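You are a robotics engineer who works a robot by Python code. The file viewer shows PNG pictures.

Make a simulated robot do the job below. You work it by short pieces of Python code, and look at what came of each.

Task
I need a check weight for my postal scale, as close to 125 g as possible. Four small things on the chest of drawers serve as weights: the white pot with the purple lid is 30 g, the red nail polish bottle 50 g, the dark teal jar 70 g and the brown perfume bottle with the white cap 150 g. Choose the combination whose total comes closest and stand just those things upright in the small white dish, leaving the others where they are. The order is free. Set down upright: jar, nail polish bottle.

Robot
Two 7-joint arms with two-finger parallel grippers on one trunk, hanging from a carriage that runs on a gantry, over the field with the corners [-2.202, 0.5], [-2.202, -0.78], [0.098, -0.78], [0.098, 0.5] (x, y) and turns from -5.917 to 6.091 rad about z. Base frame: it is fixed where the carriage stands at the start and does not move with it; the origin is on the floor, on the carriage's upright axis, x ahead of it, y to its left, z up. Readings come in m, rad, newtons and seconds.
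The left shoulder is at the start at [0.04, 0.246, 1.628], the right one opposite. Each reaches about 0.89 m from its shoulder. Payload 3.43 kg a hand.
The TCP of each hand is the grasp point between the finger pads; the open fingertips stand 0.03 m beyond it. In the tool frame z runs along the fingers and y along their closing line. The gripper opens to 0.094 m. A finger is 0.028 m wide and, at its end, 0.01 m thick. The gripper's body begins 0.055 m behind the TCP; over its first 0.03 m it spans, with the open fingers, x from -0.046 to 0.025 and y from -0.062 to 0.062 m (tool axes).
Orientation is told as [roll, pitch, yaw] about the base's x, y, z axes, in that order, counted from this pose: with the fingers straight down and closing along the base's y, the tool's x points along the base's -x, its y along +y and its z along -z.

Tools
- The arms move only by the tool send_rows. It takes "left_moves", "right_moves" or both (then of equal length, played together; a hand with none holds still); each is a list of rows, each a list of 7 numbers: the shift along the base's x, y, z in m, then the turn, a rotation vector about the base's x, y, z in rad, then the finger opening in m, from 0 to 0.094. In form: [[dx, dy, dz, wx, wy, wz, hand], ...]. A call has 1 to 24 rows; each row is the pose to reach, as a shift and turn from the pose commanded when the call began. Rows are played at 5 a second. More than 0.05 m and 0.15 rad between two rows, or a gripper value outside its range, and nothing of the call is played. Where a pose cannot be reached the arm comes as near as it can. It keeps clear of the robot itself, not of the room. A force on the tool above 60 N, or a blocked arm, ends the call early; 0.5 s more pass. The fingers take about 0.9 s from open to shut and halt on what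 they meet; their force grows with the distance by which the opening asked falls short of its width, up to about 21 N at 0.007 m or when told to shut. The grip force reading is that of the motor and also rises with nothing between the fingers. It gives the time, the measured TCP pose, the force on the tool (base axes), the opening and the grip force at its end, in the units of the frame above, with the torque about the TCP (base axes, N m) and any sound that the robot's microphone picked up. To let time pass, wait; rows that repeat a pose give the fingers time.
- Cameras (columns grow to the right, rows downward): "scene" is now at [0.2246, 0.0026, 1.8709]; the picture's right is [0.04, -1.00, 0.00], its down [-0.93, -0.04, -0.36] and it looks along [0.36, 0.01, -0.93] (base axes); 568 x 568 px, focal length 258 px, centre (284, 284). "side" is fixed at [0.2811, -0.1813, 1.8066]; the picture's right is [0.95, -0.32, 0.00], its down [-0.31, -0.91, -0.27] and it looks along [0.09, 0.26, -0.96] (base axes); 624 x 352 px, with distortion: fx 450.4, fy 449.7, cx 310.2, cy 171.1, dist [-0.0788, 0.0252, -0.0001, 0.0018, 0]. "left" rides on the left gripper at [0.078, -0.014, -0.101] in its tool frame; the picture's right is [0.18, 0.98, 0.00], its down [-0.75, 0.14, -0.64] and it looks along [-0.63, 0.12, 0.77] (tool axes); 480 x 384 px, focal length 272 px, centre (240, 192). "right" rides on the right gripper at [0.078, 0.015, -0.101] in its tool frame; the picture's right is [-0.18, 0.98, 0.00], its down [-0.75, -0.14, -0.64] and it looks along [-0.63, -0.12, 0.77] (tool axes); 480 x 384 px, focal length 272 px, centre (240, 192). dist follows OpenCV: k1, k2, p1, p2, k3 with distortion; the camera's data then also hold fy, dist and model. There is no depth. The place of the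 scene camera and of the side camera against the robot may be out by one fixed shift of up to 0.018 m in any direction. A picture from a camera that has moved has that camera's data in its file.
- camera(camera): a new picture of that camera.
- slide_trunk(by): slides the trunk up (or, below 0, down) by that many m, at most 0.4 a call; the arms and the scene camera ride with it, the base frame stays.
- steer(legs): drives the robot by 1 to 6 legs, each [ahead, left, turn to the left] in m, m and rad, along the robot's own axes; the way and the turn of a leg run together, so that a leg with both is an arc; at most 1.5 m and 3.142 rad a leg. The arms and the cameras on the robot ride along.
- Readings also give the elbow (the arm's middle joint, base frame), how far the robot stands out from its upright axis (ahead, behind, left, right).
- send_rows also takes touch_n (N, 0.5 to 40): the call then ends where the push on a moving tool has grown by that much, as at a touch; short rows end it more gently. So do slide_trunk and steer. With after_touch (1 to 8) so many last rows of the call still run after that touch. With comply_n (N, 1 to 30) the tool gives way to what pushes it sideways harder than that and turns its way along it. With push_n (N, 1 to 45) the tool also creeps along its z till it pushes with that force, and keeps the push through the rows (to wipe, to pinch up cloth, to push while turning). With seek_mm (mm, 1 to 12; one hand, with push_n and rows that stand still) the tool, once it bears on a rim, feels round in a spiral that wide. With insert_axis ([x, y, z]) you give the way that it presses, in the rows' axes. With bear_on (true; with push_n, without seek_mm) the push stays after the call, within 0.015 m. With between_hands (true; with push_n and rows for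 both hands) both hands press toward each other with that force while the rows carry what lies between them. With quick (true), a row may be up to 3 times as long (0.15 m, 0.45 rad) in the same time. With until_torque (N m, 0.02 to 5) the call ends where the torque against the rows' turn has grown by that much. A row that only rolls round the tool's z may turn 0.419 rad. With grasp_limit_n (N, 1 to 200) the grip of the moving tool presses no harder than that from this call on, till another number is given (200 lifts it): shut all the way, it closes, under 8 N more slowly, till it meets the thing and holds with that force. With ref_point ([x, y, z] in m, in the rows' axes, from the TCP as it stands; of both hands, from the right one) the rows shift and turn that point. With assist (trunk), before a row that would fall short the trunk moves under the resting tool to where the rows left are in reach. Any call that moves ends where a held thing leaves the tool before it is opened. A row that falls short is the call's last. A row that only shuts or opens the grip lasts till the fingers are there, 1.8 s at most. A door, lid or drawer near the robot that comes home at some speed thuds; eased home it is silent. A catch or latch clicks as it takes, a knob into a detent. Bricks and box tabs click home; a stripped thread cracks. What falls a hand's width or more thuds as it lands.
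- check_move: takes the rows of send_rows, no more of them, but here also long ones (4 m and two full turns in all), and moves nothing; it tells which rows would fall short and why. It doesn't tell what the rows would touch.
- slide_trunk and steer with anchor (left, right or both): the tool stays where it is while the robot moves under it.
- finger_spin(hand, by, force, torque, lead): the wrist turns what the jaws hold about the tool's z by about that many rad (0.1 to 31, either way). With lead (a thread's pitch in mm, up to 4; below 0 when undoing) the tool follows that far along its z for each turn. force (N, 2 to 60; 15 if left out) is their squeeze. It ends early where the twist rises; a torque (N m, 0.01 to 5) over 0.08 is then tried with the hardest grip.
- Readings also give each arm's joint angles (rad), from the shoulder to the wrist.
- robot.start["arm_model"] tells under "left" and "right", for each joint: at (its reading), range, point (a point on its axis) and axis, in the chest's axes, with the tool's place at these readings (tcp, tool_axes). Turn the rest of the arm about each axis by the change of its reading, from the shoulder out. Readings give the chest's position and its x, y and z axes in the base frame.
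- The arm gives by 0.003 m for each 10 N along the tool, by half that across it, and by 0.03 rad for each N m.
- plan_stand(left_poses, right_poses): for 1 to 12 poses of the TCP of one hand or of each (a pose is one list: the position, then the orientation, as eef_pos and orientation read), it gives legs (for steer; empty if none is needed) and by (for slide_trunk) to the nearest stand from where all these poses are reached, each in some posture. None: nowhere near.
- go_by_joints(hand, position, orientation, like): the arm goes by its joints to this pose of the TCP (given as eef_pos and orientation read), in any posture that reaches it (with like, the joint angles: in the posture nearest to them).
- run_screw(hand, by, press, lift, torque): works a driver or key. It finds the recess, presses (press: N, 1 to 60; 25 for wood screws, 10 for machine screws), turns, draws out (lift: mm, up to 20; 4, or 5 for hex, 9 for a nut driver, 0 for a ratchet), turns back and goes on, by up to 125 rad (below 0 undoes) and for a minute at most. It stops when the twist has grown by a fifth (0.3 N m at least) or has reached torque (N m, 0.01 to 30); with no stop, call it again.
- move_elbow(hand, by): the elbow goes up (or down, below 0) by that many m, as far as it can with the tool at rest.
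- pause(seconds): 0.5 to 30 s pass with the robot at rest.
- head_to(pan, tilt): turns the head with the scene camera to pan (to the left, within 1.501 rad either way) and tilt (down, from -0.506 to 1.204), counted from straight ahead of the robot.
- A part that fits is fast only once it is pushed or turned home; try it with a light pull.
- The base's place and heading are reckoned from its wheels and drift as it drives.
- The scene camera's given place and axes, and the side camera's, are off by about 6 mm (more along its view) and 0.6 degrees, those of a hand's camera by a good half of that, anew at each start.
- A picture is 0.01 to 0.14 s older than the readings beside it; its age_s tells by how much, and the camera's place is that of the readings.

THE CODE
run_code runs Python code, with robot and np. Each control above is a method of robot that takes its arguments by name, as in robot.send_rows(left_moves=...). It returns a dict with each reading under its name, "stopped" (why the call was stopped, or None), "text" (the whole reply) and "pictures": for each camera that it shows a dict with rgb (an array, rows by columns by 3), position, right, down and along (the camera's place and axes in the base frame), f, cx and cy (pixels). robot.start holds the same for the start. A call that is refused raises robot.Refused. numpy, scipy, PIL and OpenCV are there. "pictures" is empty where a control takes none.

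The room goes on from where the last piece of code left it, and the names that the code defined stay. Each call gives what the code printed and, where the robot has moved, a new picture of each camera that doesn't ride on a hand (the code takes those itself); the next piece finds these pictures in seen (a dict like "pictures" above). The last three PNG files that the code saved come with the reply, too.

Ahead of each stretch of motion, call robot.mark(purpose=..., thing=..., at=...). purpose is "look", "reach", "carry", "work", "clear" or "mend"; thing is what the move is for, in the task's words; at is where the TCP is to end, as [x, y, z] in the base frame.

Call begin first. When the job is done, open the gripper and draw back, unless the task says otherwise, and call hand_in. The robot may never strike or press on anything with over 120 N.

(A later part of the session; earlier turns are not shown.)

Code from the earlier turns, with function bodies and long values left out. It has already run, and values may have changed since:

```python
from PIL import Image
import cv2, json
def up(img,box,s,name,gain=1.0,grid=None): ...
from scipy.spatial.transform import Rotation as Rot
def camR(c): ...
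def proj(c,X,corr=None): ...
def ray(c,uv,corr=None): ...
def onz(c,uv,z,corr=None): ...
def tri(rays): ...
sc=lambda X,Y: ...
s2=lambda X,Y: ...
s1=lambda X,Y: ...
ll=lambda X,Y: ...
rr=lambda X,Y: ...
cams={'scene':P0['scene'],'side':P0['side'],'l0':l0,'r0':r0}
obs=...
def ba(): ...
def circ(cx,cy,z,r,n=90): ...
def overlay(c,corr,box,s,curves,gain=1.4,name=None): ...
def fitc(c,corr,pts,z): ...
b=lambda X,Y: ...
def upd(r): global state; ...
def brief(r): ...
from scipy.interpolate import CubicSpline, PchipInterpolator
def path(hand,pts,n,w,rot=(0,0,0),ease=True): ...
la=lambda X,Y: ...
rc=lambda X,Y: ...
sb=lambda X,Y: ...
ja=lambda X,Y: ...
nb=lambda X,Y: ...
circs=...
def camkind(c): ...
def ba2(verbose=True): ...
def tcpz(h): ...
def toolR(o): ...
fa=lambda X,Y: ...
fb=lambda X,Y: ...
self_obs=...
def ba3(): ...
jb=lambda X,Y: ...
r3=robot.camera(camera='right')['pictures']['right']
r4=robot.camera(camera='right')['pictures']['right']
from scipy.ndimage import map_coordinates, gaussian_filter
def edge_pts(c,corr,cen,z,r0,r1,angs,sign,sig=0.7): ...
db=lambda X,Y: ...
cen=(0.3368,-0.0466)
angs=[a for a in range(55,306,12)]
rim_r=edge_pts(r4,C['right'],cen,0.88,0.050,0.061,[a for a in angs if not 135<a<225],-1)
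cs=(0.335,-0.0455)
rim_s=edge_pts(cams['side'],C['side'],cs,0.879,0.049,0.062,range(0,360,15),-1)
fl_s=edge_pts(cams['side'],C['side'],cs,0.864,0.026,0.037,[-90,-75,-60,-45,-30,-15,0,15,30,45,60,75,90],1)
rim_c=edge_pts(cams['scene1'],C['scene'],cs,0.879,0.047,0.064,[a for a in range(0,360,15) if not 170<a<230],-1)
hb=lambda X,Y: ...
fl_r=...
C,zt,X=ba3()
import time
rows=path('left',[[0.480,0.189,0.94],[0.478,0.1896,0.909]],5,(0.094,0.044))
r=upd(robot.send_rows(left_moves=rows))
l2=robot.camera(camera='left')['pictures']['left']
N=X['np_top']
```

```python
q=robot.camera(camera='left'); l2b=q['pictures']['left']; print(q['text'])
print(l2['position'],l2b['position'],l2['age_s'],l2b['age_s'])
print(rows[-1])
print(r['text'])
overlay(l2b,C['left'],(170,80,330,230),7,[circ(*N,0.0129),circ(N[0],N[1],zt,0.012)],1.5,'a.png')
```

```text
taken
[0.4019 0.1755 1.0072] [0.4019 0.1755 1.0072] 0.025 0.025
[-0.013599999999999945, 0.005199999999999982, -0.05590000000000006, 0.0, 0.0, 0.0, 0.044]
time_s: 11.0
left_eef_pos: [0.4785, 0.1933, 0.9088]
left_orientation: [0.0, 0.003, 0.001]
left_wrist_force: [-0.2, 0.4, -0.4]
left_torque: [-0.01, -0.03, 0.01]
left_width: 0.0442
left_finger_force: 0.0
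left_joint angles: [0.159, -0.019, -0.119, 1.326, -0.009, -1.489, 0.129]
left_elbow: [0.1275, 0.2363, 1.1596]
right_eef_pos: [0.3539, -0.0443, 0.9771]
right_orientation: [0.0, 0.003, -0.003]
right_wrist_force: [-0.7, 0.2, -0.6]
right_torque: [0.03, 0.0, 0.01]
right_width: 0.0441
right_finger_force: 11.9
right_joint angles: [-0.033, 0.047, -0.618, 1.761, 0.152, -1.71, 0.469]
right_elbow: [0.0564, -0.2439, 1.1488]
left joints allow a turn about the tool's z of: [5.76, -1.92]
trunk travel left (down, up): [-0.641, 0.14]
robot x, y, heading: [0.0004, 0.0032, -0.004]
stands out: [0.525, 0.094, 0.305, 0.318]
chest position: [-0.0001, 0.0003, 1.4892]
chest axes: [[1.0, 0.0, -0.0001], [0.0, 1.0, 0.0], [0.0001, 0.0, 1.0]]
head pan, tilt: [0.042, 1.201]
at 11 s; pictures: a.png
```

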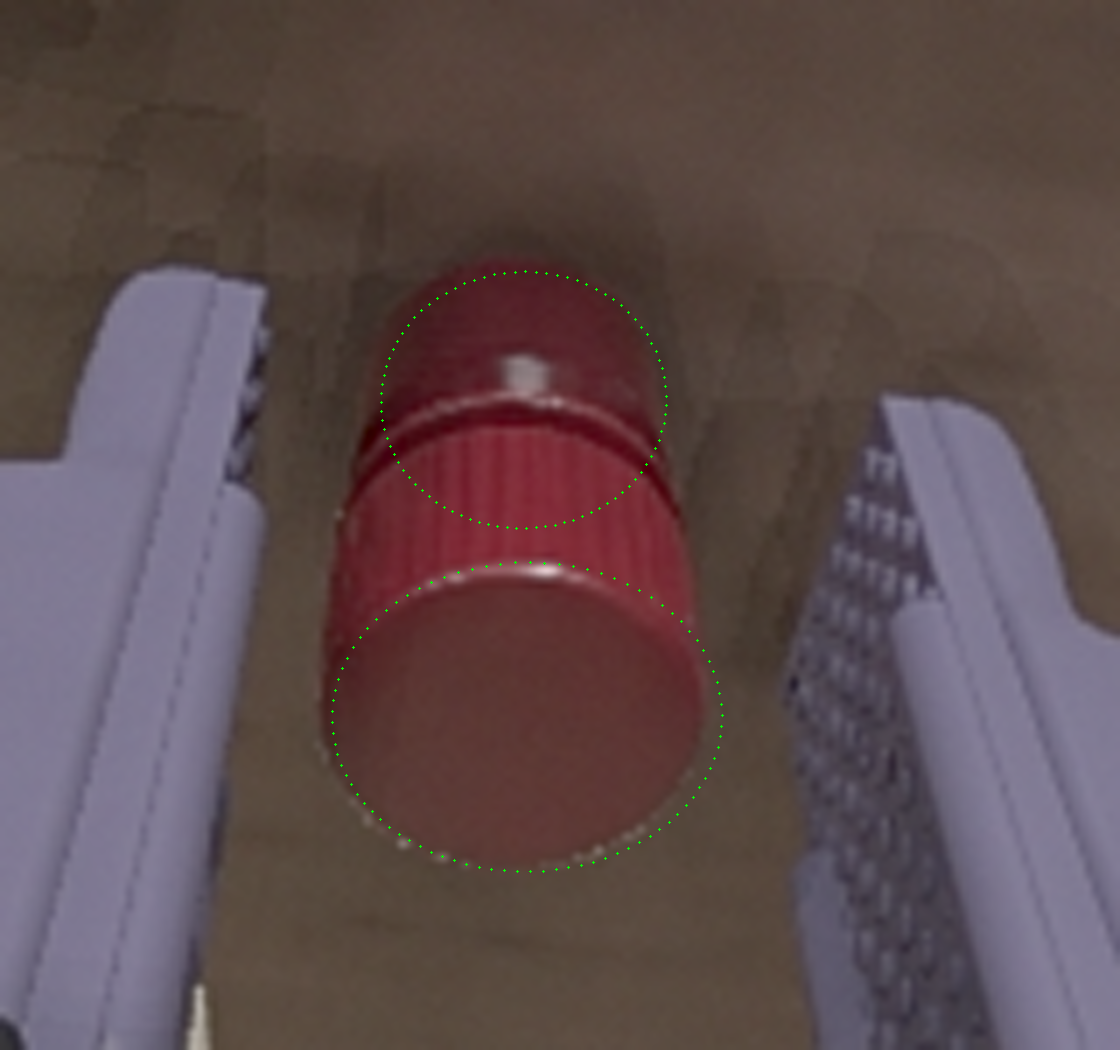

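```python
reads={'l0':([0.4918,0.1851,1.1039],[0,.001,.001]),'l1':([0.4921,0.1845,0.9653],[0,.001,.001]),'l2':([0.4785,0.1933,0.9088],[0,.003,.001]),
'r0':([0.545,-0.2753,1.1639],[.001,-.001,-.001]),'r1':([0.5132,-0.116,0.9922],[.001,-.001,-.002]),'r2':([0.5183,-0.1197,0.9101],[-.002,.003,-.003]),'r4':([0.3544,-0.0442,0.9766],[0,.001,-.003])}
for k,(T,o) in reads.items():
    R=toolR(o); print(k,(R.T@(cams[k]['position']-T)).round(4),(R.T@camR(cams[k])[:,2]).round(4),(R.T@camR(cams[k])[:,0]).round(4))
print(r3['position']-np.array([0.5186,-0.1196,0.9103]))
# tool-frame camera (base-aligned axes at zero orientation)
def toolcam(k,corr,img):
    o=self_obs[k]; c=cams[k]; R=camR(c); p=c['position']+R@corr[:3]; R=R@Rot.from_rotvec(corr[3:]).as_matrix()
    R=o['R'].T@R; p=o['R'].T@(p-o['T'])
    return dict(position=p,right=R[:,0],down=R[:,1],along=R[:,2],f=c['f'],cx=c['cx'],cy=c['cy'],rgb=img)
tl=toolcam('l1',C['left'],l2['rgb']); print(tl['position'])
lc=lambda X,Y:(170+X/7,80+Y/7); lb=lambda X,Y:(200+X/10,95+Y/10)
print('tips',[onz(tl,p,-0.03).round(4) for p in (lc(268,288),lc(882,396),lc(786,690))])
top=[lb(158,880),lb(165,930),lb(225,1025),lb(277,1055),lb(332,1075),lb(440,1095),lb(555,1066),lb(615,1032),lb(690,950),lb(712,860),lb(440,660),lb(320,682),lb(200,770),lb(570,685),lb(680,770)]
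base=[lb(440,215),lb(350,235),lb(270,295),lb(232,370),lb(530,238),lb(595,295),lb(630,370)]
for z in(-0.002,-0.004,-0.006,-0.008): print('top',z,fitc(tl,None,top,z))
for z in(-0.046,-0.048,-0.05,-0.052): print('base',z,fitc(tl,None,base,z))
```

```text
l0 [-0.0757 -0.0149  0.1005] [ 0.6325  0.1171 -0.7657] [-1.827e-01  9.832e-01 -6.000e-04]
l1 [-0.0773 -0.0155  0.1012] [ 0.6308  0.118  -0.767 ] [-0.1824  0.9832  0.0012]
l2 [-0.0769 -0.0177  0.0982] [ 0.6323  0.1175 -0.7658] [-1.831e-01  9.831e-01 -2.000e-04]
r0 [-0.0769  0.0149  0.1009] [ 0.6303 -0.1183 -0.7673] [ 1.838e-01  9.830e-01 -5.000e-04]
r1 [-0.0759  0.0147  0.1008] [ 0.6294 -0.118  -0.7681] [ 0.1819  0.9833 -0.002 ]
r2 [-0.0778  0.013   0.1009] [ 0.6304 -0.1174 -0.7674] [1.834e-01 9.830e-01 3.000e-04]
r4 [-0.0757  0.0137  0.1004] [ 0.6309 -0.1186 -0.7667] [ 0.1828  0.9831 -0.0016]
[-0.0775  0.0134  0.1011]
[-0.07565203 -0.01678835  0.09818587]
tips [array([-0.014 , -0.0229, -0.03  ]), array([-0.0137,  0.0231, -0.03  ]), array([ 0.014 ,  0.0236, -0.03  ])]
top -0.002 (array([ 0.0008, -0.0022,  0.0128]), np.float64(0.0003))
top -0.004 (array([ 0.0023, -0.0019,  0.013 ]), np.float64(0.0003))
top -0.006 (array([ 0.0038, -0.0016,  0.0133]), np.float64(0.0003))
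top -0.008 (array([ 0.0054, -0.0014,  0.0135]), np.float64(0.0004))
base -0.046 (array([-0.0009, -0.0026,  0.0118]), np.float64(0.0001))
base -0.048 (array([ 0.0001, -0.0024,  0.0119]), np.float64(0.0001))
base -0.05 (array([ 0.0012, -0.0022,  0.0121]), np.float64(0.0001))
base -0.052 (array([ 0.0022, -0.002 ,  0.0123]), np.float64(0.0001))
at 11 s; pictures: none, as the robot has not moved
```

```python
robot.mark(purpose='reach',thing='red nail polish bottle',at=[0.478,0.189,0.908])
r=upd(robot.send_rows(left_moves=[[0,-0.002,0,0,0,0,0.036],[0,-0.002,0,0,0,0,0.0]],grasp_limit_n=12)); brief(r)
l3=robot.camera(camera='left')['pictures']['left']; cams['l3']=l3; print(l3['position'])
tl=toolcam('l1',C['left'],l3['rgb'])
overlay(tl,None,(170,80,330,230),7,[circ(0.0008,0,-0.002,0.0128),circ(0.0008,0,-0.049,0.012)],1.5,'a.png')
```

```text
stopped: None t 12.6
left [0.4784, 0.1901, 0.9068] [0.0, 0.001, 0.003] F [-0.3, 0.4, 0.3] w 0.0253 gf 10.7
right [0.354, -0.0442, 0.9771] [0.0, 0.003, -0.003] F [0.5, 0.6, -0.3] w 0.0441 gf 12.6
[0.403  0.1748 1.009 ]
at 13 s; pictures: scene, side, a.png
```

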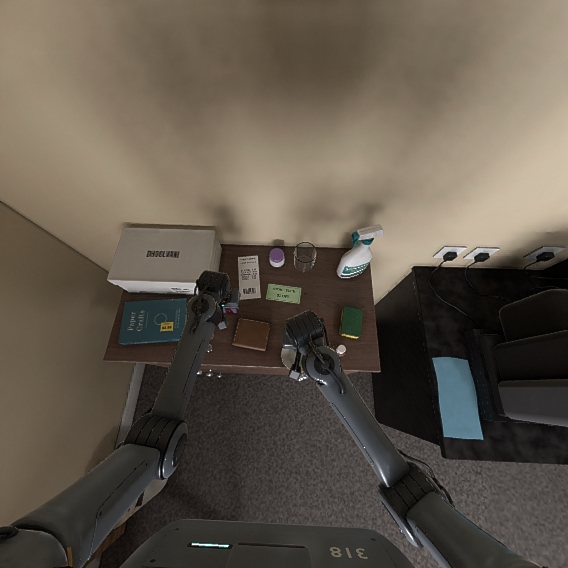

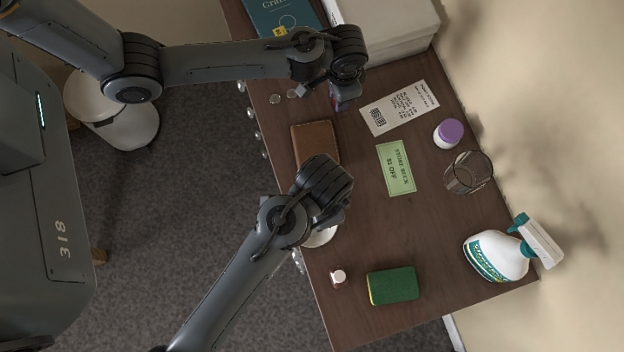

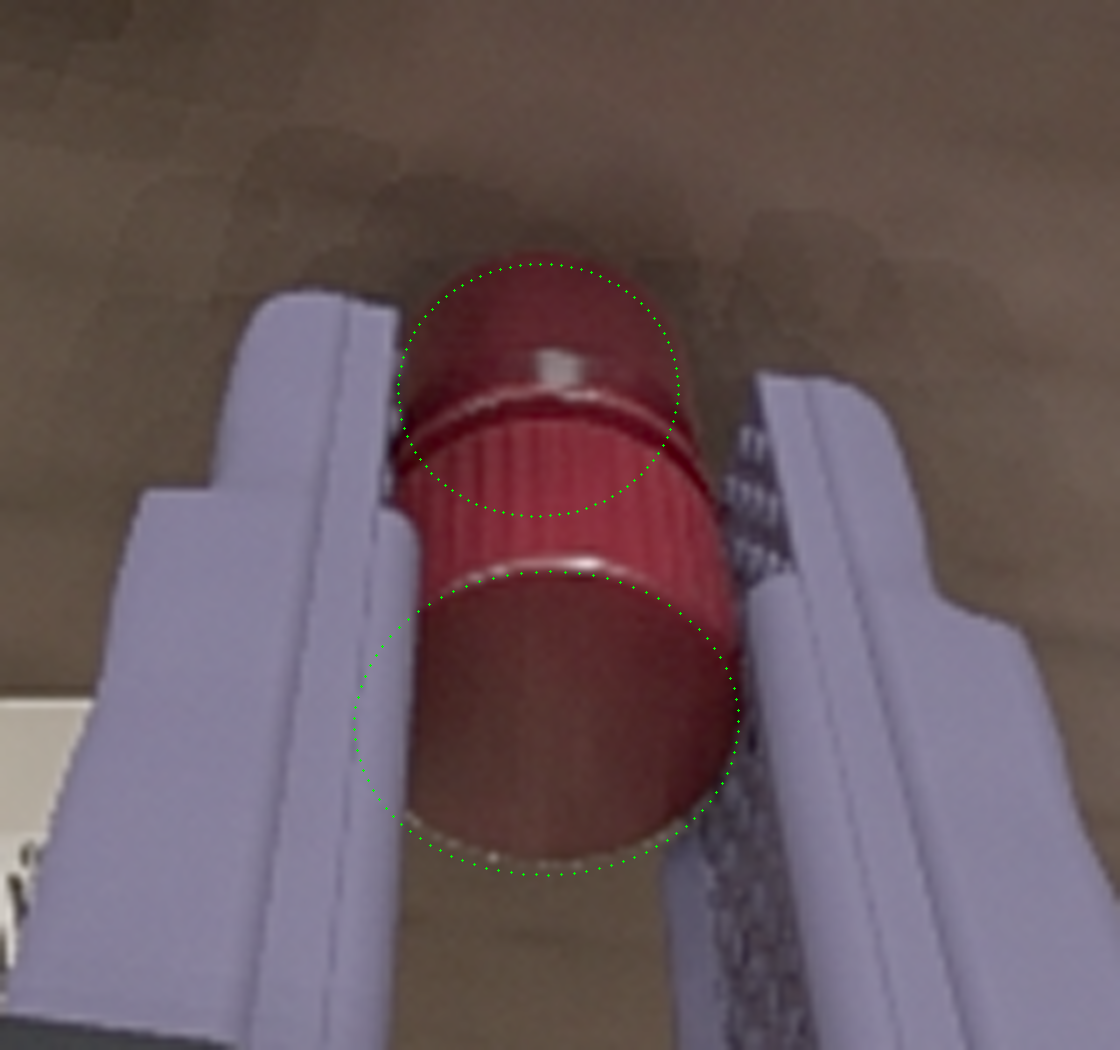

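```python
def simulate(scen,T=1.2,dt=1e-4,Rf=0.0313,ta=0.9,rj=0.0222,rb=0.012,rcap=0.0127,hcom=0.021):
    B=len(scen); mu=np.array([s['mu'] for s in scen])
    n=120; t=np.arange(n)*2*np.pi/n
    ring=lambda r,z:np.stack([r*np.cos(t),r*np.sin(t),np.full(n,z)],1)
    hj=0.027
    m=np.array([0.07,0.05]); I=np.array([[0.07*(3*rj**2+0.058**2)/12]*2+[0.07*rj**2/2],[0.05*(3*rb**2+0.047**2)/12]*2+[0.05*rb**2/2]])
    base=[ring(rj,-hj),ring(rb,-hcom)]
    nring=[ring(rb,-hcom),ring(rcap,0.028-hcom),ring(rcap,0.047-hcom)]; jsh=ring(rj,0.045-hj)
    ca=1/np.hypot(1,ta); sa=ta*ca
    pos=np.zeros((2,B,3)); Rm=np.zeros((2,B,3,3))
    def hgt(P): return np.maximum(0,(np.hypot(P[...,0],P[...,1])-Rf)*ta)
    for i,s in enumerate(scen):
        dj=s['dj']; th=np.arcsin(max(dj,0)*ta/(2*rj)) if not s.get('G') else 0
        R=Rot.from_euler('y',-th).as_matrix(); Rm[0,i]=R
        pos[0,i]=np.array([Rf+dj,0,max(dj,0)*ta])-R@np.array([rj,0,-hj])
        R2=Rot.from_euler('y',-th-s.get('out',0)).as_matrix(); Rm[1,i]=R2
        D=rj+rcap+s['gap']; y=s['y']
        p=pos[0,i]+R@np.array([-np.sqrt(D*D-y*y),y,0.02])
        for _ in range(30):
            P=p+base[1]@R2.T; p=p-R[:,2]*0.7*np.min(P[:,2]-hgt(P))
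        pos[1,i]=p
    v=np.zeros((2,B,3)); w=np.zeros((2,B,3)); br={}
    k=6000.;c=6.
    def contact(key,P,d,nrm,a,b_,F,Tq):
        d=np.maximum(d,0); dm=d.max(1); act=dm>0
        if not act.any(): br[key]=np.zeros((B,3)); return
        wt=d**2; wt=wt/(wt.sum(1,keepdims=True)+1e-30)
        p=(P*wt[...,None]).sum(1); N=(nrm*wt[...,None]).sum(1); N/=np.linalg.norm(N,axis=1,keepdims=True)+1e-12
        vel=v[a]+np.cross(w[a],p-pos[a])
        if b_ is not None: vel=vel-v[b_]-np.cross(w[b_],p-pos[b_])
        vn=(vel*N).sum(1); fn=np.maximum(k*dm-c*vn,0)*act
        vt=vel-vn[:,None]*N; s_=br.get(key,np.zeros((B,3)))+vt*dt; s_-=(s_*N).sum(1,keepdims=True)*N
        sn=np.linalg.norm(s_,axis=1)+1e-15; s_*=np.minimum(1,mu*fn/(k*sn))[:,None]; br[key]=s_
        ft=-k*s_-c*vt; fl=np.linalg.norm(ft,axis=1)+1e-15; ft*=np.minimum(1,mu*fn/fl)[:,None]
        f=fn[:,None]*N+ft
        F[a]+=f; Tq[a]+=np.cross(p-pos[a],f)
        if b_ is not None: F[b_]-=f; Tq[b_]-=np.cross(p-pos[b_],f)
    out=[]
    for it in range(int(T/dt)):
        F=np.zeros((2,B,3)); F[...,2]=-9.81*m[:,None]; Tq=-2e-5*w
        for a in(0,1):
            P=pos[a][:,None]+np.einsum('bij,nj->bni',Rm[a],base[a]); rr_=np.hypot(P[...,0],P[...,1])+1e-9
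            nz=np.zeros_like(P); nz[...,2]=1
            contact(('f',a),P,-P[...,2],nz,a,None,F,Tq)
            nn=np.stack([-sa*P[...,0]/rr_,-sa*P[...,1]/rr_,np.full(rr_.shape,ca)],-1)
            contact(('c',a),P,((rr_-Rf)*ta-P[...,2])*ca,nn,a,None,F,Tq)
        for j,(a,b_,rg,rad,z0,z1) in enumerate([(1,0,nring[0],rj,-hj,0.045-hj),(1,0,nring[1],rj,-hj,0.045-hj),(1,0,nring[2],rj,-hj,0.045-hj),(0,1,jsh,rcap,0.028-hcom,0.047-hcom),(1,0,nring[2],0.0202,0.045-hj,0.059-hj)]):
            P=pos[a][:,None]+np.einsum('bij,nj->bni',Rm[a],rg); ax=Rm[b_][:,None,:,2]
            Q=P-pos[b_][:,None]; z=(Q*ax).sum(-1); Q=Q-z[...,None]*ax; rr_=np.linalg.norm(Q,axis=-1)
            d=(rad-rr_)*((z>z0)&(z<z1))*(rad-rr_<0.0008)
            contact(('p',j),P,d,Q/rr_[...,None],a,b_,F,Tq)
        v+=F/m[:,None,None]*dt
        for a in(0,1):
            wb=np.einsum('bji,bj->bi',Rm[a],w[a]); tb=np.einsum('bji,bj->bi',Rm[a],Tq[a])
            wb+=(tb-np.cross(wb,wb*I[a]))/I[a]*dt; w[a]=np.einsum('bij,bj->bi',Rm[a],wb)
            Rm[a]=Rot.from_rotvec(w[a]*dt).as_matrix()@Rm[a]
        pos+=v*dt
        if (it+1)%int(T/dt/3)==0: out.append(np.degrees(np.arccos(np.clip(Rm[:,:,2,2],-1,1))).copy())
    return np.array(out),pos
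scen=[dict(mu=mu,dj=dj,y=y,gap=0.0003) for dj in(0,0.002,0.004,0.006) for mu in(0.45,0.9) for y in(0.0005,0.0015)]
t0=time.time(); o,pp=simulate(scen,T=0.9,dt=2e-4); print(time.time()-t0)
for i,s in enumerate(scen): print(s,'jar',o[:,0,i].round(1),'np',o[:,1,i].round(1),(pp[1,i]*1000).round(1))
```

```text
21.044814825057983
{'mu': 0.45, 'dj': 0, 'y': 0.0005, 'gap': 0.0003} jar [0.  0.  1.2] np [  1.7  24.2 151.1] [-43.3   2.  -12.6]
{'mu': 0.45, 'dj': 0, 'y': 0.0015, 'gap': 0.0003} jar [0.  1.6 3.2] np [ 10.3 177.2 173.6] [-24.6   2.  -19.6]
{'mu': 0.9, 'dj': 0, 'y': 0.0005, 'gap': 0.0003} jar [0. 0. 0.] np [0.8 0.9 1. ] [-25.9   0.5  26.9]
{'mu': 0.9, 'dj': 0, 'y': 0.0015, 'gap': 0.0003} jar [0. 0. 0.] np [ 5.5 13.3 17.2] [-26.    0.9  26.9]
{'mu': 0.45, 'dj': 0.002, 'y': 0.0005, 'gap': 0.0003} jar [2.2 2.2 2.2] np [3.7 3.7 3.7] [-24.6   0.5  25.1]
{'mu': 0.45, 'dj': 0.002, 'y': 0.0015, 'gap': 0.0003} jar [2.2 2.2 2.2] np [3.7 3.7 3.7] [-24.5   1.4  25.1]
{'mu': 0.9, 'dj': 0.002, 'y': 0.0005, 'gap': 0.0003} jar [2.3 2.3 2.3] np [2.  2.  2.1] [-24.9   0.5  25.7]
{'mu': 0.9, 'dj': 0.002, 'y': 0.0015, 'gap': 0.0003} jar [2.3 2.3 2.3] np [ 5.9 15.1 62.5] [-24.3  -6.4  22.3]
{'mu': 0.45, 'dj': 0.004, 'y': 0.0005, 'gap': 0.0003} jar [4.6 4.6 4.6] np [6. 6. 6.] [-23.4   0.5  23.7]
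{'mu': 0.45, 'dj': 0.004, 'y': 0.0015, 'gap': 0.0003} jar [4.6 4.6 4.6] np [6. 6. 6.] [-23.4   1.3  23.7]
{'mu': 0.9, 'dj': 0.004, 'y': 0.0005, 'gap': 0.0003} jar [4.6 4.6 4.6] np [4.3 4.3 4.3] [-23.7   0.5  24.3]
{'mu': 0.9, 'dj': 0.004, 'y': 0.0015, 'gap': 0.0003} jar [4.6 4.7 4.7] np [ 7.4 24.  15.2] [-23.1   2.5  23.4]
{'mu': 0.45, 'dj': 0.006, 'y': 0.0005, 'gap': 0.0003} jar [6.9 6.9 6.9] np [7.5 7.5 7.5] [-22.2   0.5  22.3]
{'mu': 0.45, 'dj': 0.006, 'y': 0.0015, 'gap': 0.0003} jar [6.9 6.9 6.9] np [7.5 7.5 7.5] [-22.1   1.5  22.3]
{'mu': 0.9, 'dj': 0.006, 'y': 0.0005, 'gap': 0.0003} jar [6.9 6.9 6.9] np [6.6 6.6 6.6] [-22.4   0.5  22.7]
{'mu': 0.9, 'dj': 0.006, 'y': 0.0015, 'gap': 0.0003} jar [7. 7. 7.] np [9.2 9.8 9.8] [-22.4   1.1  22.7]
at 13 s; pictures: none, as the robot has not moved
```

```python
scen=[dict(mu=mu,dj=0.0068,y=y,gap=0.0003,G=1) for mu in(0.45,0.7,1.0) for y in(0.0005,0.002)]
scen+=[dict(mu=mu,dj=dj,y=y,gap=g,out=o_) for dj,g,o_ in((0.005,0.0,0.0),(0.005,-0.0003,0.025),(0.0065,0.0003,0),(0.004,-0.0003,0.025),(0.003,-0.0003,0.025)) for mu in(0.6,1.0) for y in(0.0007,0.002)]
t0=time.time(); o,pp=simulate(scen,T=1.2,dt=2e-4); print(time.time()-t0)
for i,s in enumerate(scen): print(s,'jar',o[:,0,i].round(1),'np',o[:,1,i].round(1),(pp[1,i]*1000).round(1))
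```

```text
43.5813102722168
{'mu': 0.45, 'dj': 0.0068, 'y': 0.0005, 'gap': 0.0003, 'G': 1} jar [6.8 6.8 6.8] np [7.8 7.8 7.8] [-22.2   0.4  22.4]
{'mu': 0.45, 'dj': 0.0068, 'y': 0.002, 'gap': 0.0003, 'G': 1} jar [6.8 6.8 6.8] np [7.8 7.8 7.8] [-22.2   1.5  22.4]
{'mu': 0.7, 'dj': 0.0068, 'y': 0.0005, 'gap': 0.0003, 'G': 1} jar [7.9 7.9 7.9] np [7.1 7.1 7.1] [-22.    0.3  22.3]
{'mu': 0.7, 'dj': 0.0068, 'y': 0.002, 'gap': 0.0003, 'G': 1} jar [7.9 7.9 7.9] np [7.3 7.3 7.3] [-21.9   1.6  22.3]
{'mu': 1.0, 'dj': 0.0068, 'y': 0.0005, 'gap': 0.0003, 'G': 1} jar [2.6 7.3 8.7] np [1.2 1.1 1.2] [-19.7   0.8  21.2]
{'mu': 1.0, 'dj': 0.0068, 'y': 0.002, 'gap': 0.0003, 'G': 1} jar [13.5  8.9  8.9] np [0.6 0.7 0.7] [-19.6   0.3  21.1]
{'mu': 0.6, 'dj': 0.005, 'y': 0.0007, 'gap': 0.0, 'out': 0.0} jar [5.8 5.8 5.8] np [5.7 5.7 5.7] [-23.    0.7  23.4]
{'mu': 0.6, 'dj': 0.005, 'y': 0.002, 'gap': 0.0, 'out': 0.0} jar [5.8 5.8 5.8] np [5.7 5.7 5.8] [-23.    1.9  23.4]
{'mu': 1.0, 'dj': 0.005, 'y': 0.0007, 'gap': 0.0, 'out': 0.0} jar [5.8 5.8 5.8] np [5.7 5.7 5.7] [-23.    0.6  23.4]
{'mu': 1.0, 'dj': 0.005, 'y': 0.002, 'gap': 0.0, 'out': 0.0} jar [5.8 5.8 5.8] np [5.8 5.8 6. ] [-23.    1.9  23.4]
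{'mu': 0.6, 'dj': 0.005, 'y': 0.0007, 'gap': -0.0003, 'out': 0.025} jar [5.8 5.8 5.8] np [7.3 7.3 7.3] [-22.7   0.6  22.8]
{'mu': 0.6, 'dj': 0.005, 'y': 0.002, 'gap': -0.0003, 'out': 0.025} jar [5.8 5.8 5.8] np [7.3 7.3 7.3] [-22.7   2.   22.9]
{'mu': 1.0, 'dj': 0.005, 'y': 0.0007, 'gap': -0.0003, 'out': 0.025} jar [5.8 5.8 5.8] np [7.3 7.3 7.3] [-22.7   0.6  22.8]
{'mu': 1.0, 'dj': 0.005, 'y': 0.002, 'gap': -0.0003, 'out': 0.025} jar [5.8 5.8 5.8] np [7.3 7.3 7.3] [-22.7   2.   22.9]
{'mu': 0.6, 'dj': 0.0065, 'y': 0.0007, 'gap': 0.0003, 'out': 0} jar [7.5 7.5 7.5] np [7.2 7.2 7.2] [-22.    0.7  22.3]
{'mu': 0.6, 'dj': 0.0065, 'y': 0.002, 'gap': 0.0003, 'out': 0} jar [7.5 7.5 7.5] np [7.2 7.3 7.3] [-22.    1.8  22.3]
{'mu': 1.0, 'dj': 0.0065, 'y': 0.0007, 'gap': 0.0003, 'out': 0} jar [7.5 7.5 7.5] np [7.1 7.1 7.1] [-22.1   0.6  22.3]
{'mu': 1.0, 'dj': 0.0065, 'y': 0.002, 'gap': 0.0003, 'out': 0} jar [7.5 7.5 7.5] np [7.3 7.3 7.4] [-22.1   1.9  22.4]
{'mu': 0.6, 'dj': 0.004, 'y': 0.0007, 'gap': -0.0003, 'out': 0.025} jar [4.6 4.6 4.6] np [6.1 6.1 6.1] [-23.4   0.7  23.6]
{'mu': 0.6, 'dj': 0.004, 'y': 0.002, 'gap': -0.0003, 'out': 0.025} jar [4.6 4.6 4.6] np [6.1 6.1 6.1] [-23.3   1.9  23.7]
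{'mu': 1.0, 'dj': 0.004, 'y': 0.0007, 'gap': -0.0003, 'out': 0.025} jar [4.6 4.6 4.6] np [6.1 6.1 6.1] [-23.4   0.7  23.6]
{'mu': 1.0, 'dj': 0.004, 'y': 0.002, 'gap': -0.0003, 'out': 0.025} jar [4.6 4.6 4.6] np [6.1 6.1 6.1] [-23.3   1.9  23.7]
{'mu': 0.6, 'dj': 0.003, 'y': 0.0007, 'gap': -0.0003, 'out': 0.025} jar [3.5 3.5 3.5] np [4.9 4.9 4.9] [-24.    0.7  24.4]
{'mu': 0.6, 'dj': 0.003, 'y': 0.002, 'gap': -0.0003, 'out': 0.025} jar [3.5 3.5 3.5] np [4.9 4.9 4.9] [-23.9   2.   24.4]
{'mu': 1.0, 'dj': 0.003, 'y': 0.0007, 'gap': -0.0003, 'out': 0.025} jar [3.5 3.5 3.5] np [4.9 4.9 4.9] [-24.    0.7  24.4]
{'mu': 1.0, 'dj': 0.003, 'y': 0.002, 'gap': -0.0003, 'out': 0.025} jar [3.5 3.5 3.5] np [4.9 4.9 4.9] [-23.9   2.   24.4]
at 13 s; pictures: none, as the robot has not moved
```

```python
tr=toolcam('r1',C['right'],r4['rgb'])
jbase=[db(565,478),db(480,497),db(420,545),db(385,600),db(650,497),db(705,545),db(738,610)]
for z in(-0.048,-0.050,-0.052): print('jar base',z,fitc(tr,None,jbase,z))
for z in(-0.110,-0.112,-0.114,-0.116): print('floor',z,fitc(tr,None,fl_r,z))
for z in(-0.090,-0.093,-0.096): print('rim',z,fitc(tr,None,rim_r,z))
```

```text
jar base -0.048 (array([-0.0001,  0.0002,  0.0219]), np.float64(0.0003))
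jar base -0.05 (array([ 0.0009, -0.    ,  0.0221]), np.float64(0.0003))
jar base -0.052 (array([ 0.0019, -0.0002,  0.0224]), np.float64(0.0003))
floor -0.11 (array([-0.0196, -0.0006,  0.0312]), np.float64(0.0005))
floor -0.112 (array([-0.0191, -0.0007,  0.0315]), np.float64(0.0005))
floor -0.114 (array([-0.0185, -0.0009,  0.0318]), np.float64(0.0005))
floor -0.116 (array([-0.018 , -0.001 ,  0.0321]), np.float64(0.0005))
rim -0.09 (array([-0.0212, -0.0007,  0.0537]), np.float64(0.0004))
rim -0.093 (array([-0.0204, -0.0009,  0.0546]), np.float64(0.0004))
rim -0.096 (array([-0.0195, -0.0011,  0.0554]), np.float64(0.0005))
at 13 s; pictures: none, as the robot has not moved
```

```python
def rel(d,n,w,rot=(0,0,0),via=None):
    W=np.vstack([np.zeros(3)]+([np.array(p,float) for p in via] if via else [])+[np.array(d,float)])
    dd=np.r_[0,np.cumsum(np.linalg.norm(np.diff(W,axis=0),axis=1)+1e-6)]; dd/=dd[-1]
    f=PchipInterpolator(dd,W,axis=0); t=np.arange(1,n+1)/n; s=0.5*t+0.25*(1-np.cos(np.pi*t))
    w0,w1=(w,w) if np.isscalar(w) else w
    return [[*f(a).tolist(),*(np.array(rot)*a).tolist(),float(w0+(w1-w0)*a)] for a in s]
robot.mark(purpose='carry',thing='dark teal jar',at=[0.3435,-0.045,0.917])
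r=upd(robot.send_rows(right_moves=rel([-0.0108,-0.0007,-0.050],4,0.0,rot=(0,-0.08,0),via=[[-0.008,-0.0005,-0.025]]))); brief(r)
r5=robot.camera(camera='right')['pictures']['right']; cams['r5']=r5; print(r5['position'])
def hpass(img,box,s,name,gain=1500):
    g=img.astype(np.float32).mean(2); hp=gaussian_filter(g,0.8)/gaussian_filter(g,5)
    x0,y0,x1,y1=box
    im=np.clip((hp-1)*gain+128,0,255).astype(np.uint8)[y0:y1,x0:x1]
    Image.fromarray(cv2.resize(im,None,fx=s,fy=s,interpolation=cv2.INTER_CUBIC)).save(name)
up(r5['rgb'],(110,0,370,220),4,'a.png',1.2); hpass(r5['rgb'],(150,20,330,170),6,'b.png')
```

```text
stopped: None t 13.9
left [0.4784, 0.1901, 0.9068] [0.0, 0.001, 0.003] F [-0.2, 0.5, -0.1] w 0.0253 gf 12.2
right [0.3434, -0.046, 0.9276] [0.0, -0.08, -0.002] F [0.1, -0.2, -0.5] w 0.0441 gf 12.6
[ 0.258  -0.0304  1.0238]
at 14 s; pictures: scene, side, a.png, b.png
```

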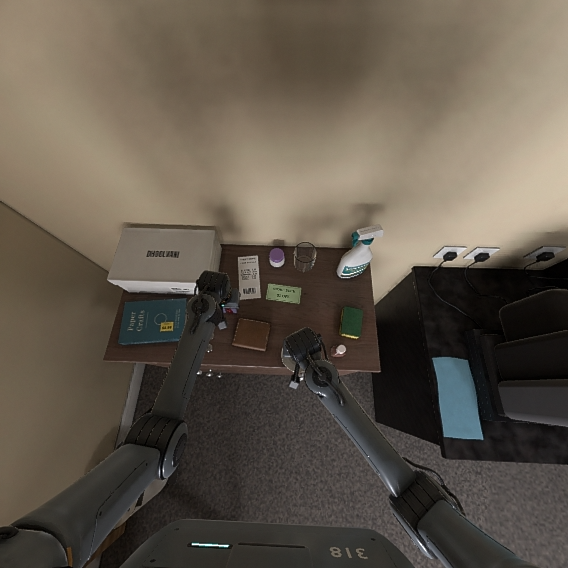

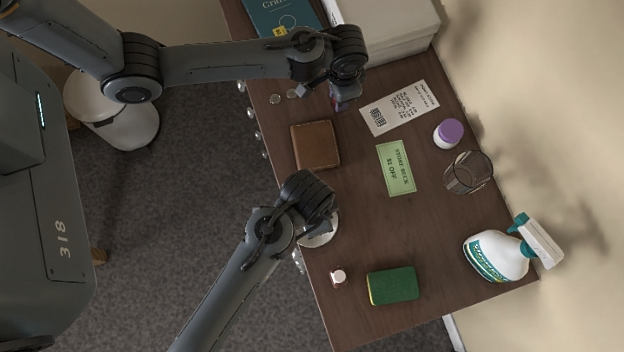

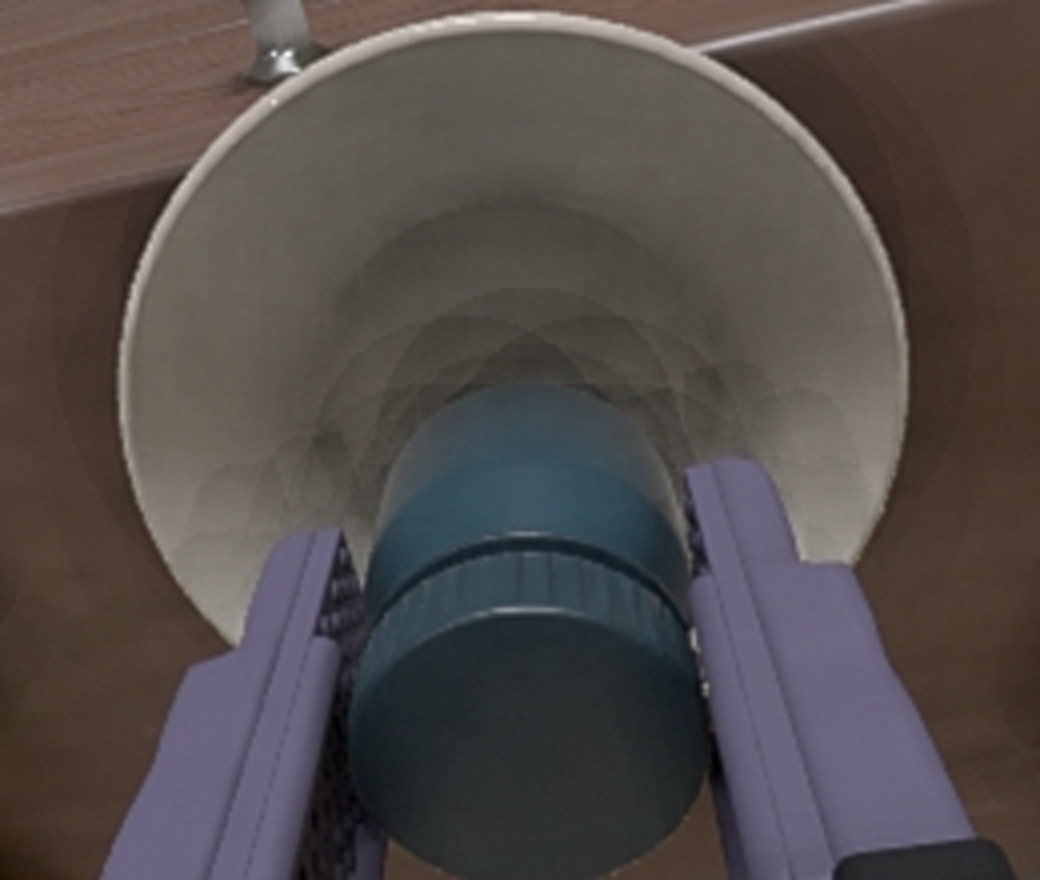

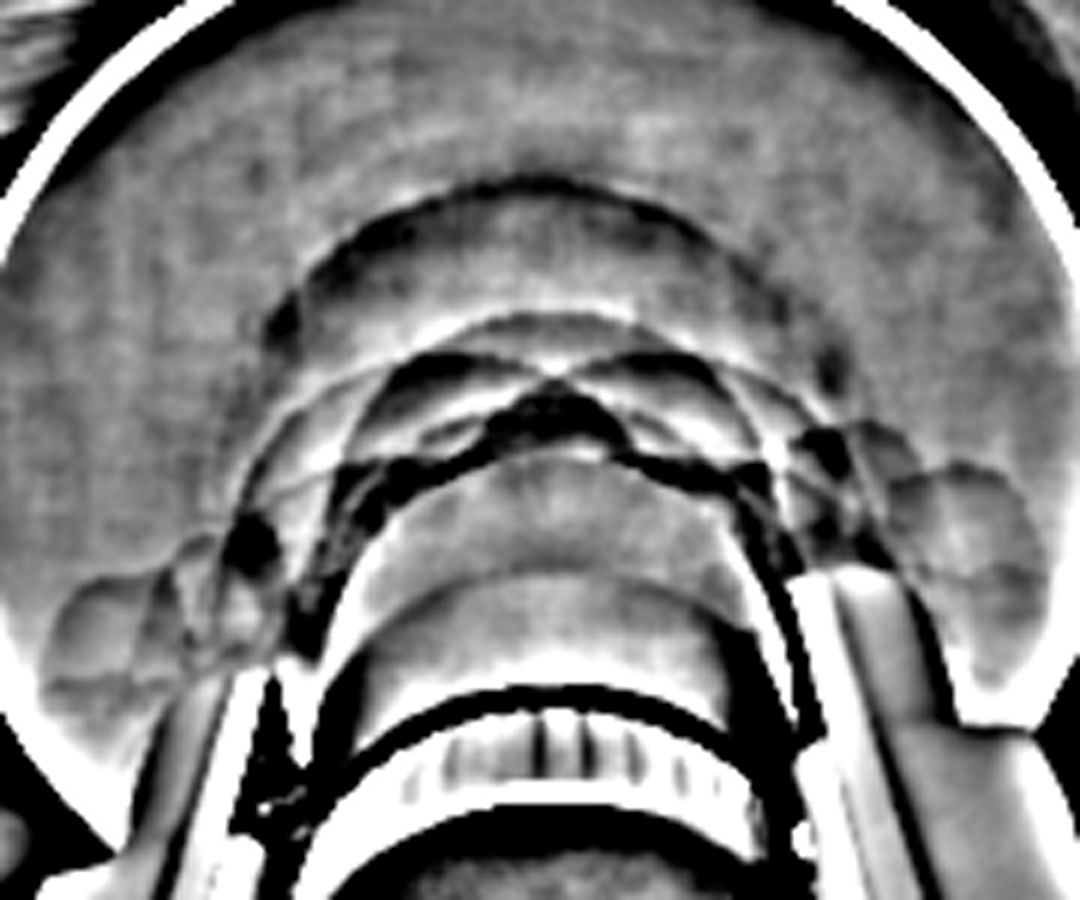

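```python
def rotcam(tc,o):
    R=toolR(o); d=dict(tc)
    for k in('position','right','down','along'): d[k]=R@tc[k]
    return d
t5=rotcam(toolcam('r1',C['right'],r5['rgb']),[0,-0.08,-0.002])
eb=lambda X,Y:(150+X/6,20+Y/6)
fl5=[eb(535,174),eb(440,190),eb(360,228),eb(300,280),eb(640,192),eb(715,232),eb(780,295),eb(262,335),eb(825,355)]
rim5=edge_pts(t5,None,(-0.009,0),-0.043,0.0525,0.060,[70,80,90,100,110,120,130,140,220,230,240,250,260,270,280,290,300],-1)
for z in(-0.040,-0.042,-0.044,-0.046): print('rim',z,fitc(t5,None,rim5,z))
for z in(-0.059,-0.061,-0.063,-0.065,-0.067): print('floor',z,fitc(t5,None,fl5,z))
jb0=toolR([0,-0.08,0])@np.array([0.0009,0,-0.05]); print('jar base centre',jb0)
overlay(t5,None,(110,0,370,220),4,[circ(-0.009,0,-0.043,0.0545),circ(-0.009,0,-0.062,0.0314),(toolR([0,-0.08,0])@circ(0.0009,0,-0.05,0.0221).T).T],1.2,'a.png')
```

```text
rim -0.04 (array([-0.0086,  0.0002,  0.0534]), np.float64(0.0035))
rim -0.042 (array([-0.0075,  0.    ,  0.0542]), np.float64(0.0036))
rim -0.044 (array([-0.0064, -0.0001,  0.055 ]), np.float64(0.0036))
rim -0.046 (array([-0.0053, -0.0003,  0.0558]), np.float64(0.0037))
floor -0.059 (array([-0.0082,  0.0008,  0.031 ]), np.float64(0.0004))
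floor -0.061 (array([-0.0072,  0.0006,  0.0314]), np.float64(0.0004))
floor -0.063 (array([-0.0062,  0.0004,  0.0318]), np.float64(0.0004))
floor -0.065 (array([-0.0052,  0.0003,  0.0322]), np.float64(0.0004))
floor -0.067 (array([-0.0043,  0.0001,  0.0326]), np.float64(0.0004))
jar base centre [ 0.00489286  0.         -0.04976816]
at 14 s; pictures: a.png
```

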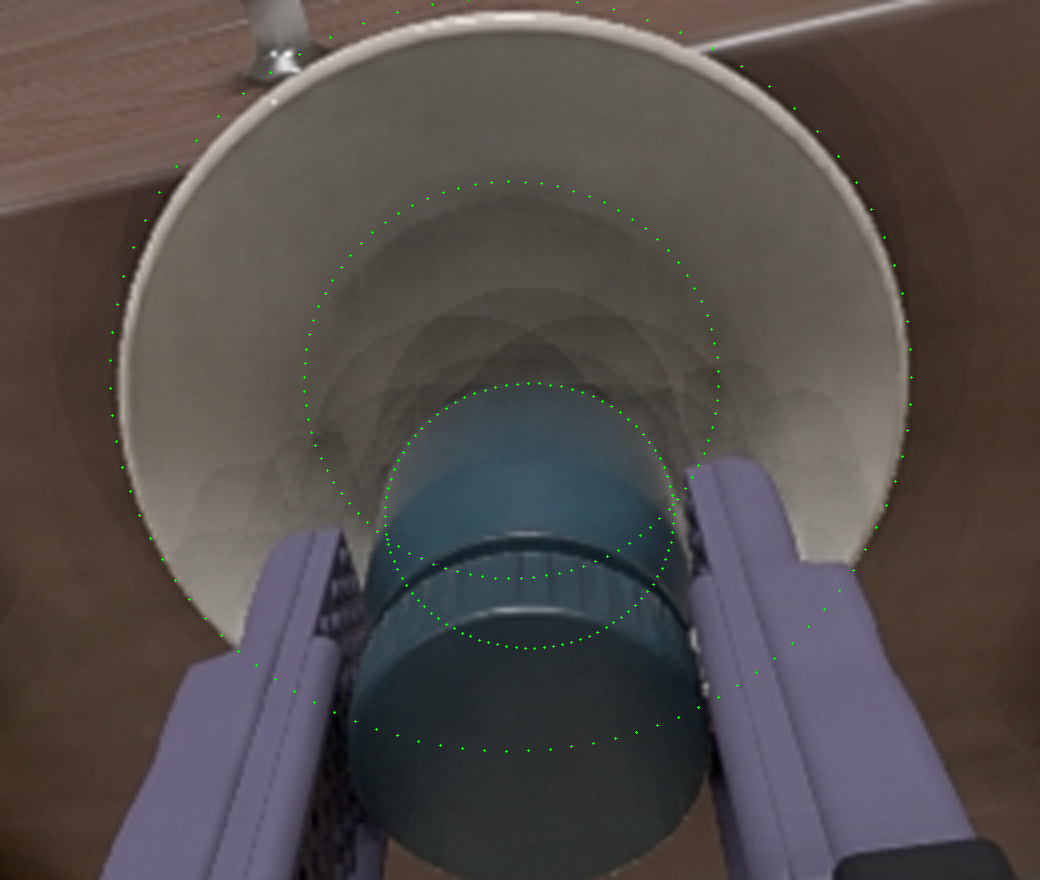

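```python
ea=lambda X,Y:(110+X/4,Y/4)
rim5=[ea(*p) for p in [(117,400),(135,275),(185,178),(300,68),(400,25),(510,10),(620,24),(720,63),(820,152),(885,260),(909,370),(895,480),(858,560),(135,510),(185,600),(232,645)]]
for z in(-0.040,-0.042,-0.044,-0.046): print('rim',z,fitc(t5,None,rim5,z))
cen,_=fitc(t5,None,rim5,-0.043)
rim5=edge_pts(t5,None,cen[:2],-0.043,cen[2]-0.001,cen[2]+0.003,[70,80,90,100,110,120,130,140,160,170,220,230,240,250,260,270,280,290,300],-1,sig=0.5)
for z in(-0.040,-0.042,-0.044,-0.046): print('rim',z,fitc(t5,None,rim5,z))
```

```text
rim -0.04 (array([-0.0096,  0.0002,  0.0531]), np.float64(0.0006))
rim -0.042 (array([-0.0085, -0.    ,  0.0539]), np.float64(0.0006))
rim -0.044 (array([-0.0074, -0.0002,  0.0547]), np.float64(0.0006))
rim -0.046 (array([-0.0063, -0.0004,  0.0554]), np.float64(0.0006))
rim -0.04 (array([-0.0097,  0.0005,  0.0529]), np.float64(0.0004))
rim -0.042 (array([-0.0086,  0.0003,  0.0537]), np.float64(0.0004))
rim -0.044 (array([-0.0075,  0.0001,  0.0545]), np.float64(0.0004))
rim -0.046 (array([-0.0064, -0.0001,  0.0553]), np.float64(0.0004))
at 14 s; pictures: none, as the robot has not moved
```

```python
zs=[-0.003,-0.0055,-0.007,-0.008,-0.009,-0.010,-0.011,-0.012,-0.013,-0.014]
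rows=[[min(0.0008,0.0004*(i+1)),0.0002,z,0,0,0,0.0] for i,z in enumerate(zs)]
r=upd(robot.send_rows(right_moves=rows,touch_n=2.0)); brief(r); print(r['right_torque'])
r6=robot.camera(camera='right')['pictures']['right']; cams['r6']=r6; print(r6['position'])
t6=rotcam(toolcam('r1',C['right'],r6['rgb']),r['right_orientation'])
up(r6['rgb'],(110,0,370,220),4,'a.png',1.2)
cen0=(-0.0085,0)
rim6=edge_pts(t6,None,cen0,-0.034,0.0525,0.058,[80,90,100,110,120,130,140,160,170,220,230,240,250,260,270,280,290],-1,sig=0.5)
for z in(-0.030,-0.032,-0.034,-0.036): print('rim',z,fitc(t6,None,rim6,z))
```

```text
stopped: stopped in row 6 (right hand): the force on the tool changed by as much as was asked; the commanded pose now lies on the row's line, as far along as the tool got t 15.5
left [0.4784, 0.1901, 0.9068] [0.0, 0.001, 0.003] F [-0.3, -0.2, 0.4] w 0.0253 gf 12.8
right [0.3435, -0.0448, 0.9195] [0.0, -0.078, -0.002] F [-0.1, 0.5, -0.8] w 0.0441 gf 12.9
[0.03, 0.02, 0.02]
[ 0.2591 -0.0311  1.0142]
rim -0.03 (array([-0.0119,  0.0005,  0.0522]), np.float64(0.0003))
rim -0.032 (array([-0.0107,  0.0003,  0.053 ]), np.float64(0.0003))
rim -0.034 (array([-0.0096,  0.0001,  0.0539]), np.float64(0.0003))
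rim -0.036 (array([-0.0085, -0.0001,  0.0547]), np.float64(0.0003))
at 16 s; pictures: scene, side, a.png
```

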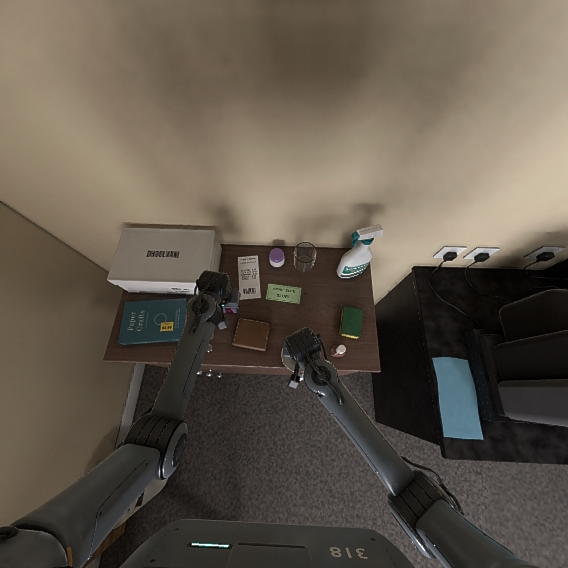

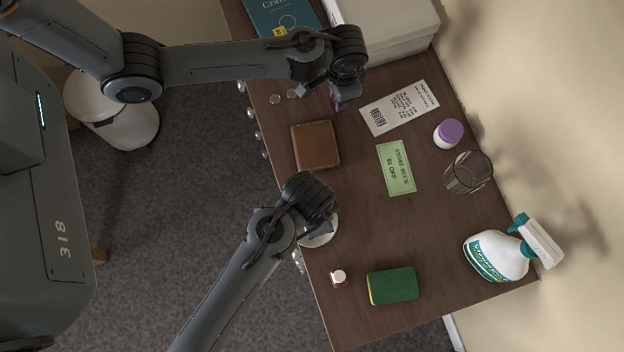

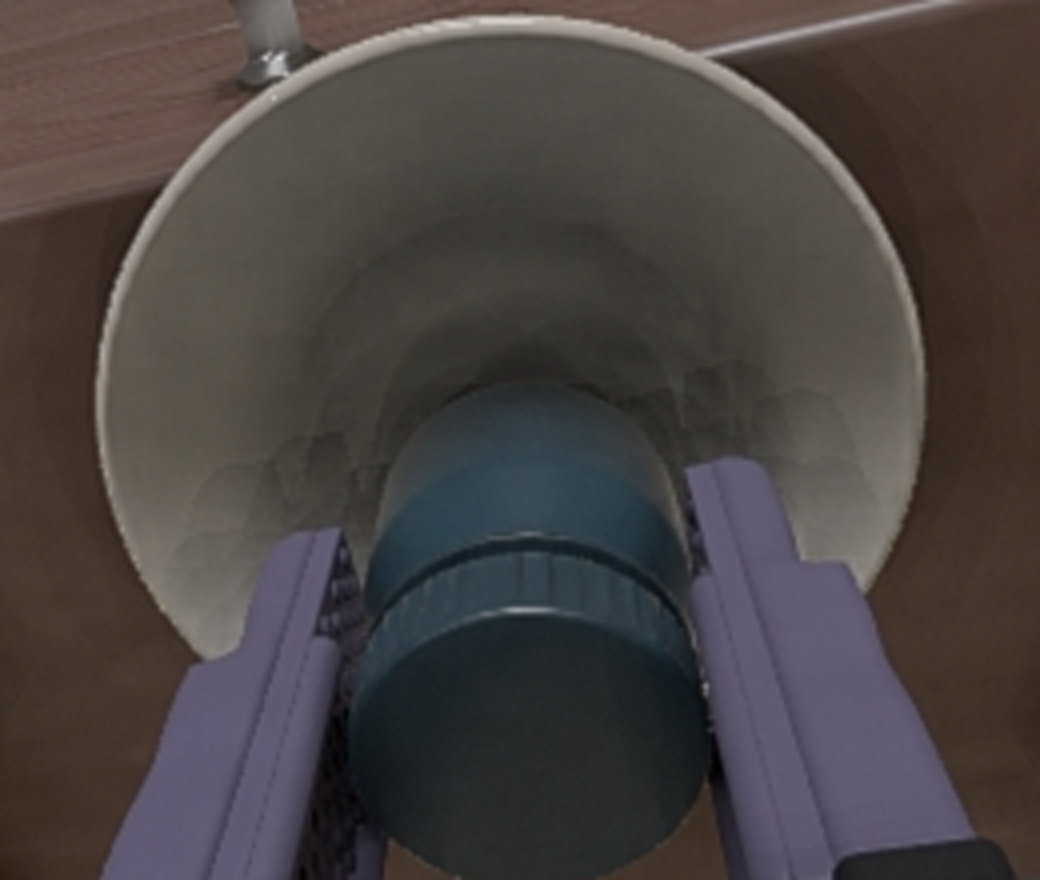

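```python
robot.mark(purpose='clear',thing='dark teal jar',at=[0.42,-0.25,1.05])
r=upd(robot.send_rows(right_moves=[[0,0,0,0,0,0,0.050],[0,0,0,0,0,0,0.058]])); brief(r)
r7=robot.camera(camera='right')['pictures']['right']; cams['r7']=r7; print(r7['position'])
t7=rotcam(toolcam('r1',C['right'],r7['rgb']),[0,-0.079,-0.002])
up(r7['rgb'],(110,0,370,240),4,'a.png',1.3)
a=up(r6['rgb'],(185,80,300,230),5,'b.png',1.7); b_=up(r7['rgb'],(185,80,300,230),5,'b.png',1.7)
Image.fromarray(np.hstack([a,b_])).save('b.png')
rim7=edge_pts(t7,None,cen0,-0.034,0.0525,0.058,[80,90,100,110,120,130,140,160,170,220,230,240,250,260,270,280],-1,sig=0.5)
for z in(-0.034,-0.036): print('rim',z,fitc(t7,None,rim7,z))
```

```text
stopped: None t 17.3
left [0.4784, 0.1901, 0.9068] [0.0, 0.001, 0.003] F [-0.1, 1.2, -0.7] w 0.0253 gf 12.9
right [0.3418, -0.046, 0.9188] [0.0, -0.078, -0.002] F [-0.1, 0.4, 0.4] w 0.0578 gf 0.1
[ 0.2583 -0.0325  1.014 ]
rim -0.034 (array([-0.0083,  0.0012,  0.0539]), np.float64(0.0003))
rim -0.036 (array([-0.0071,  0.001 ,  0.0548]), np.float64(0.0003))
at 17 s; pictures: scene, side, a.png, b.png
```

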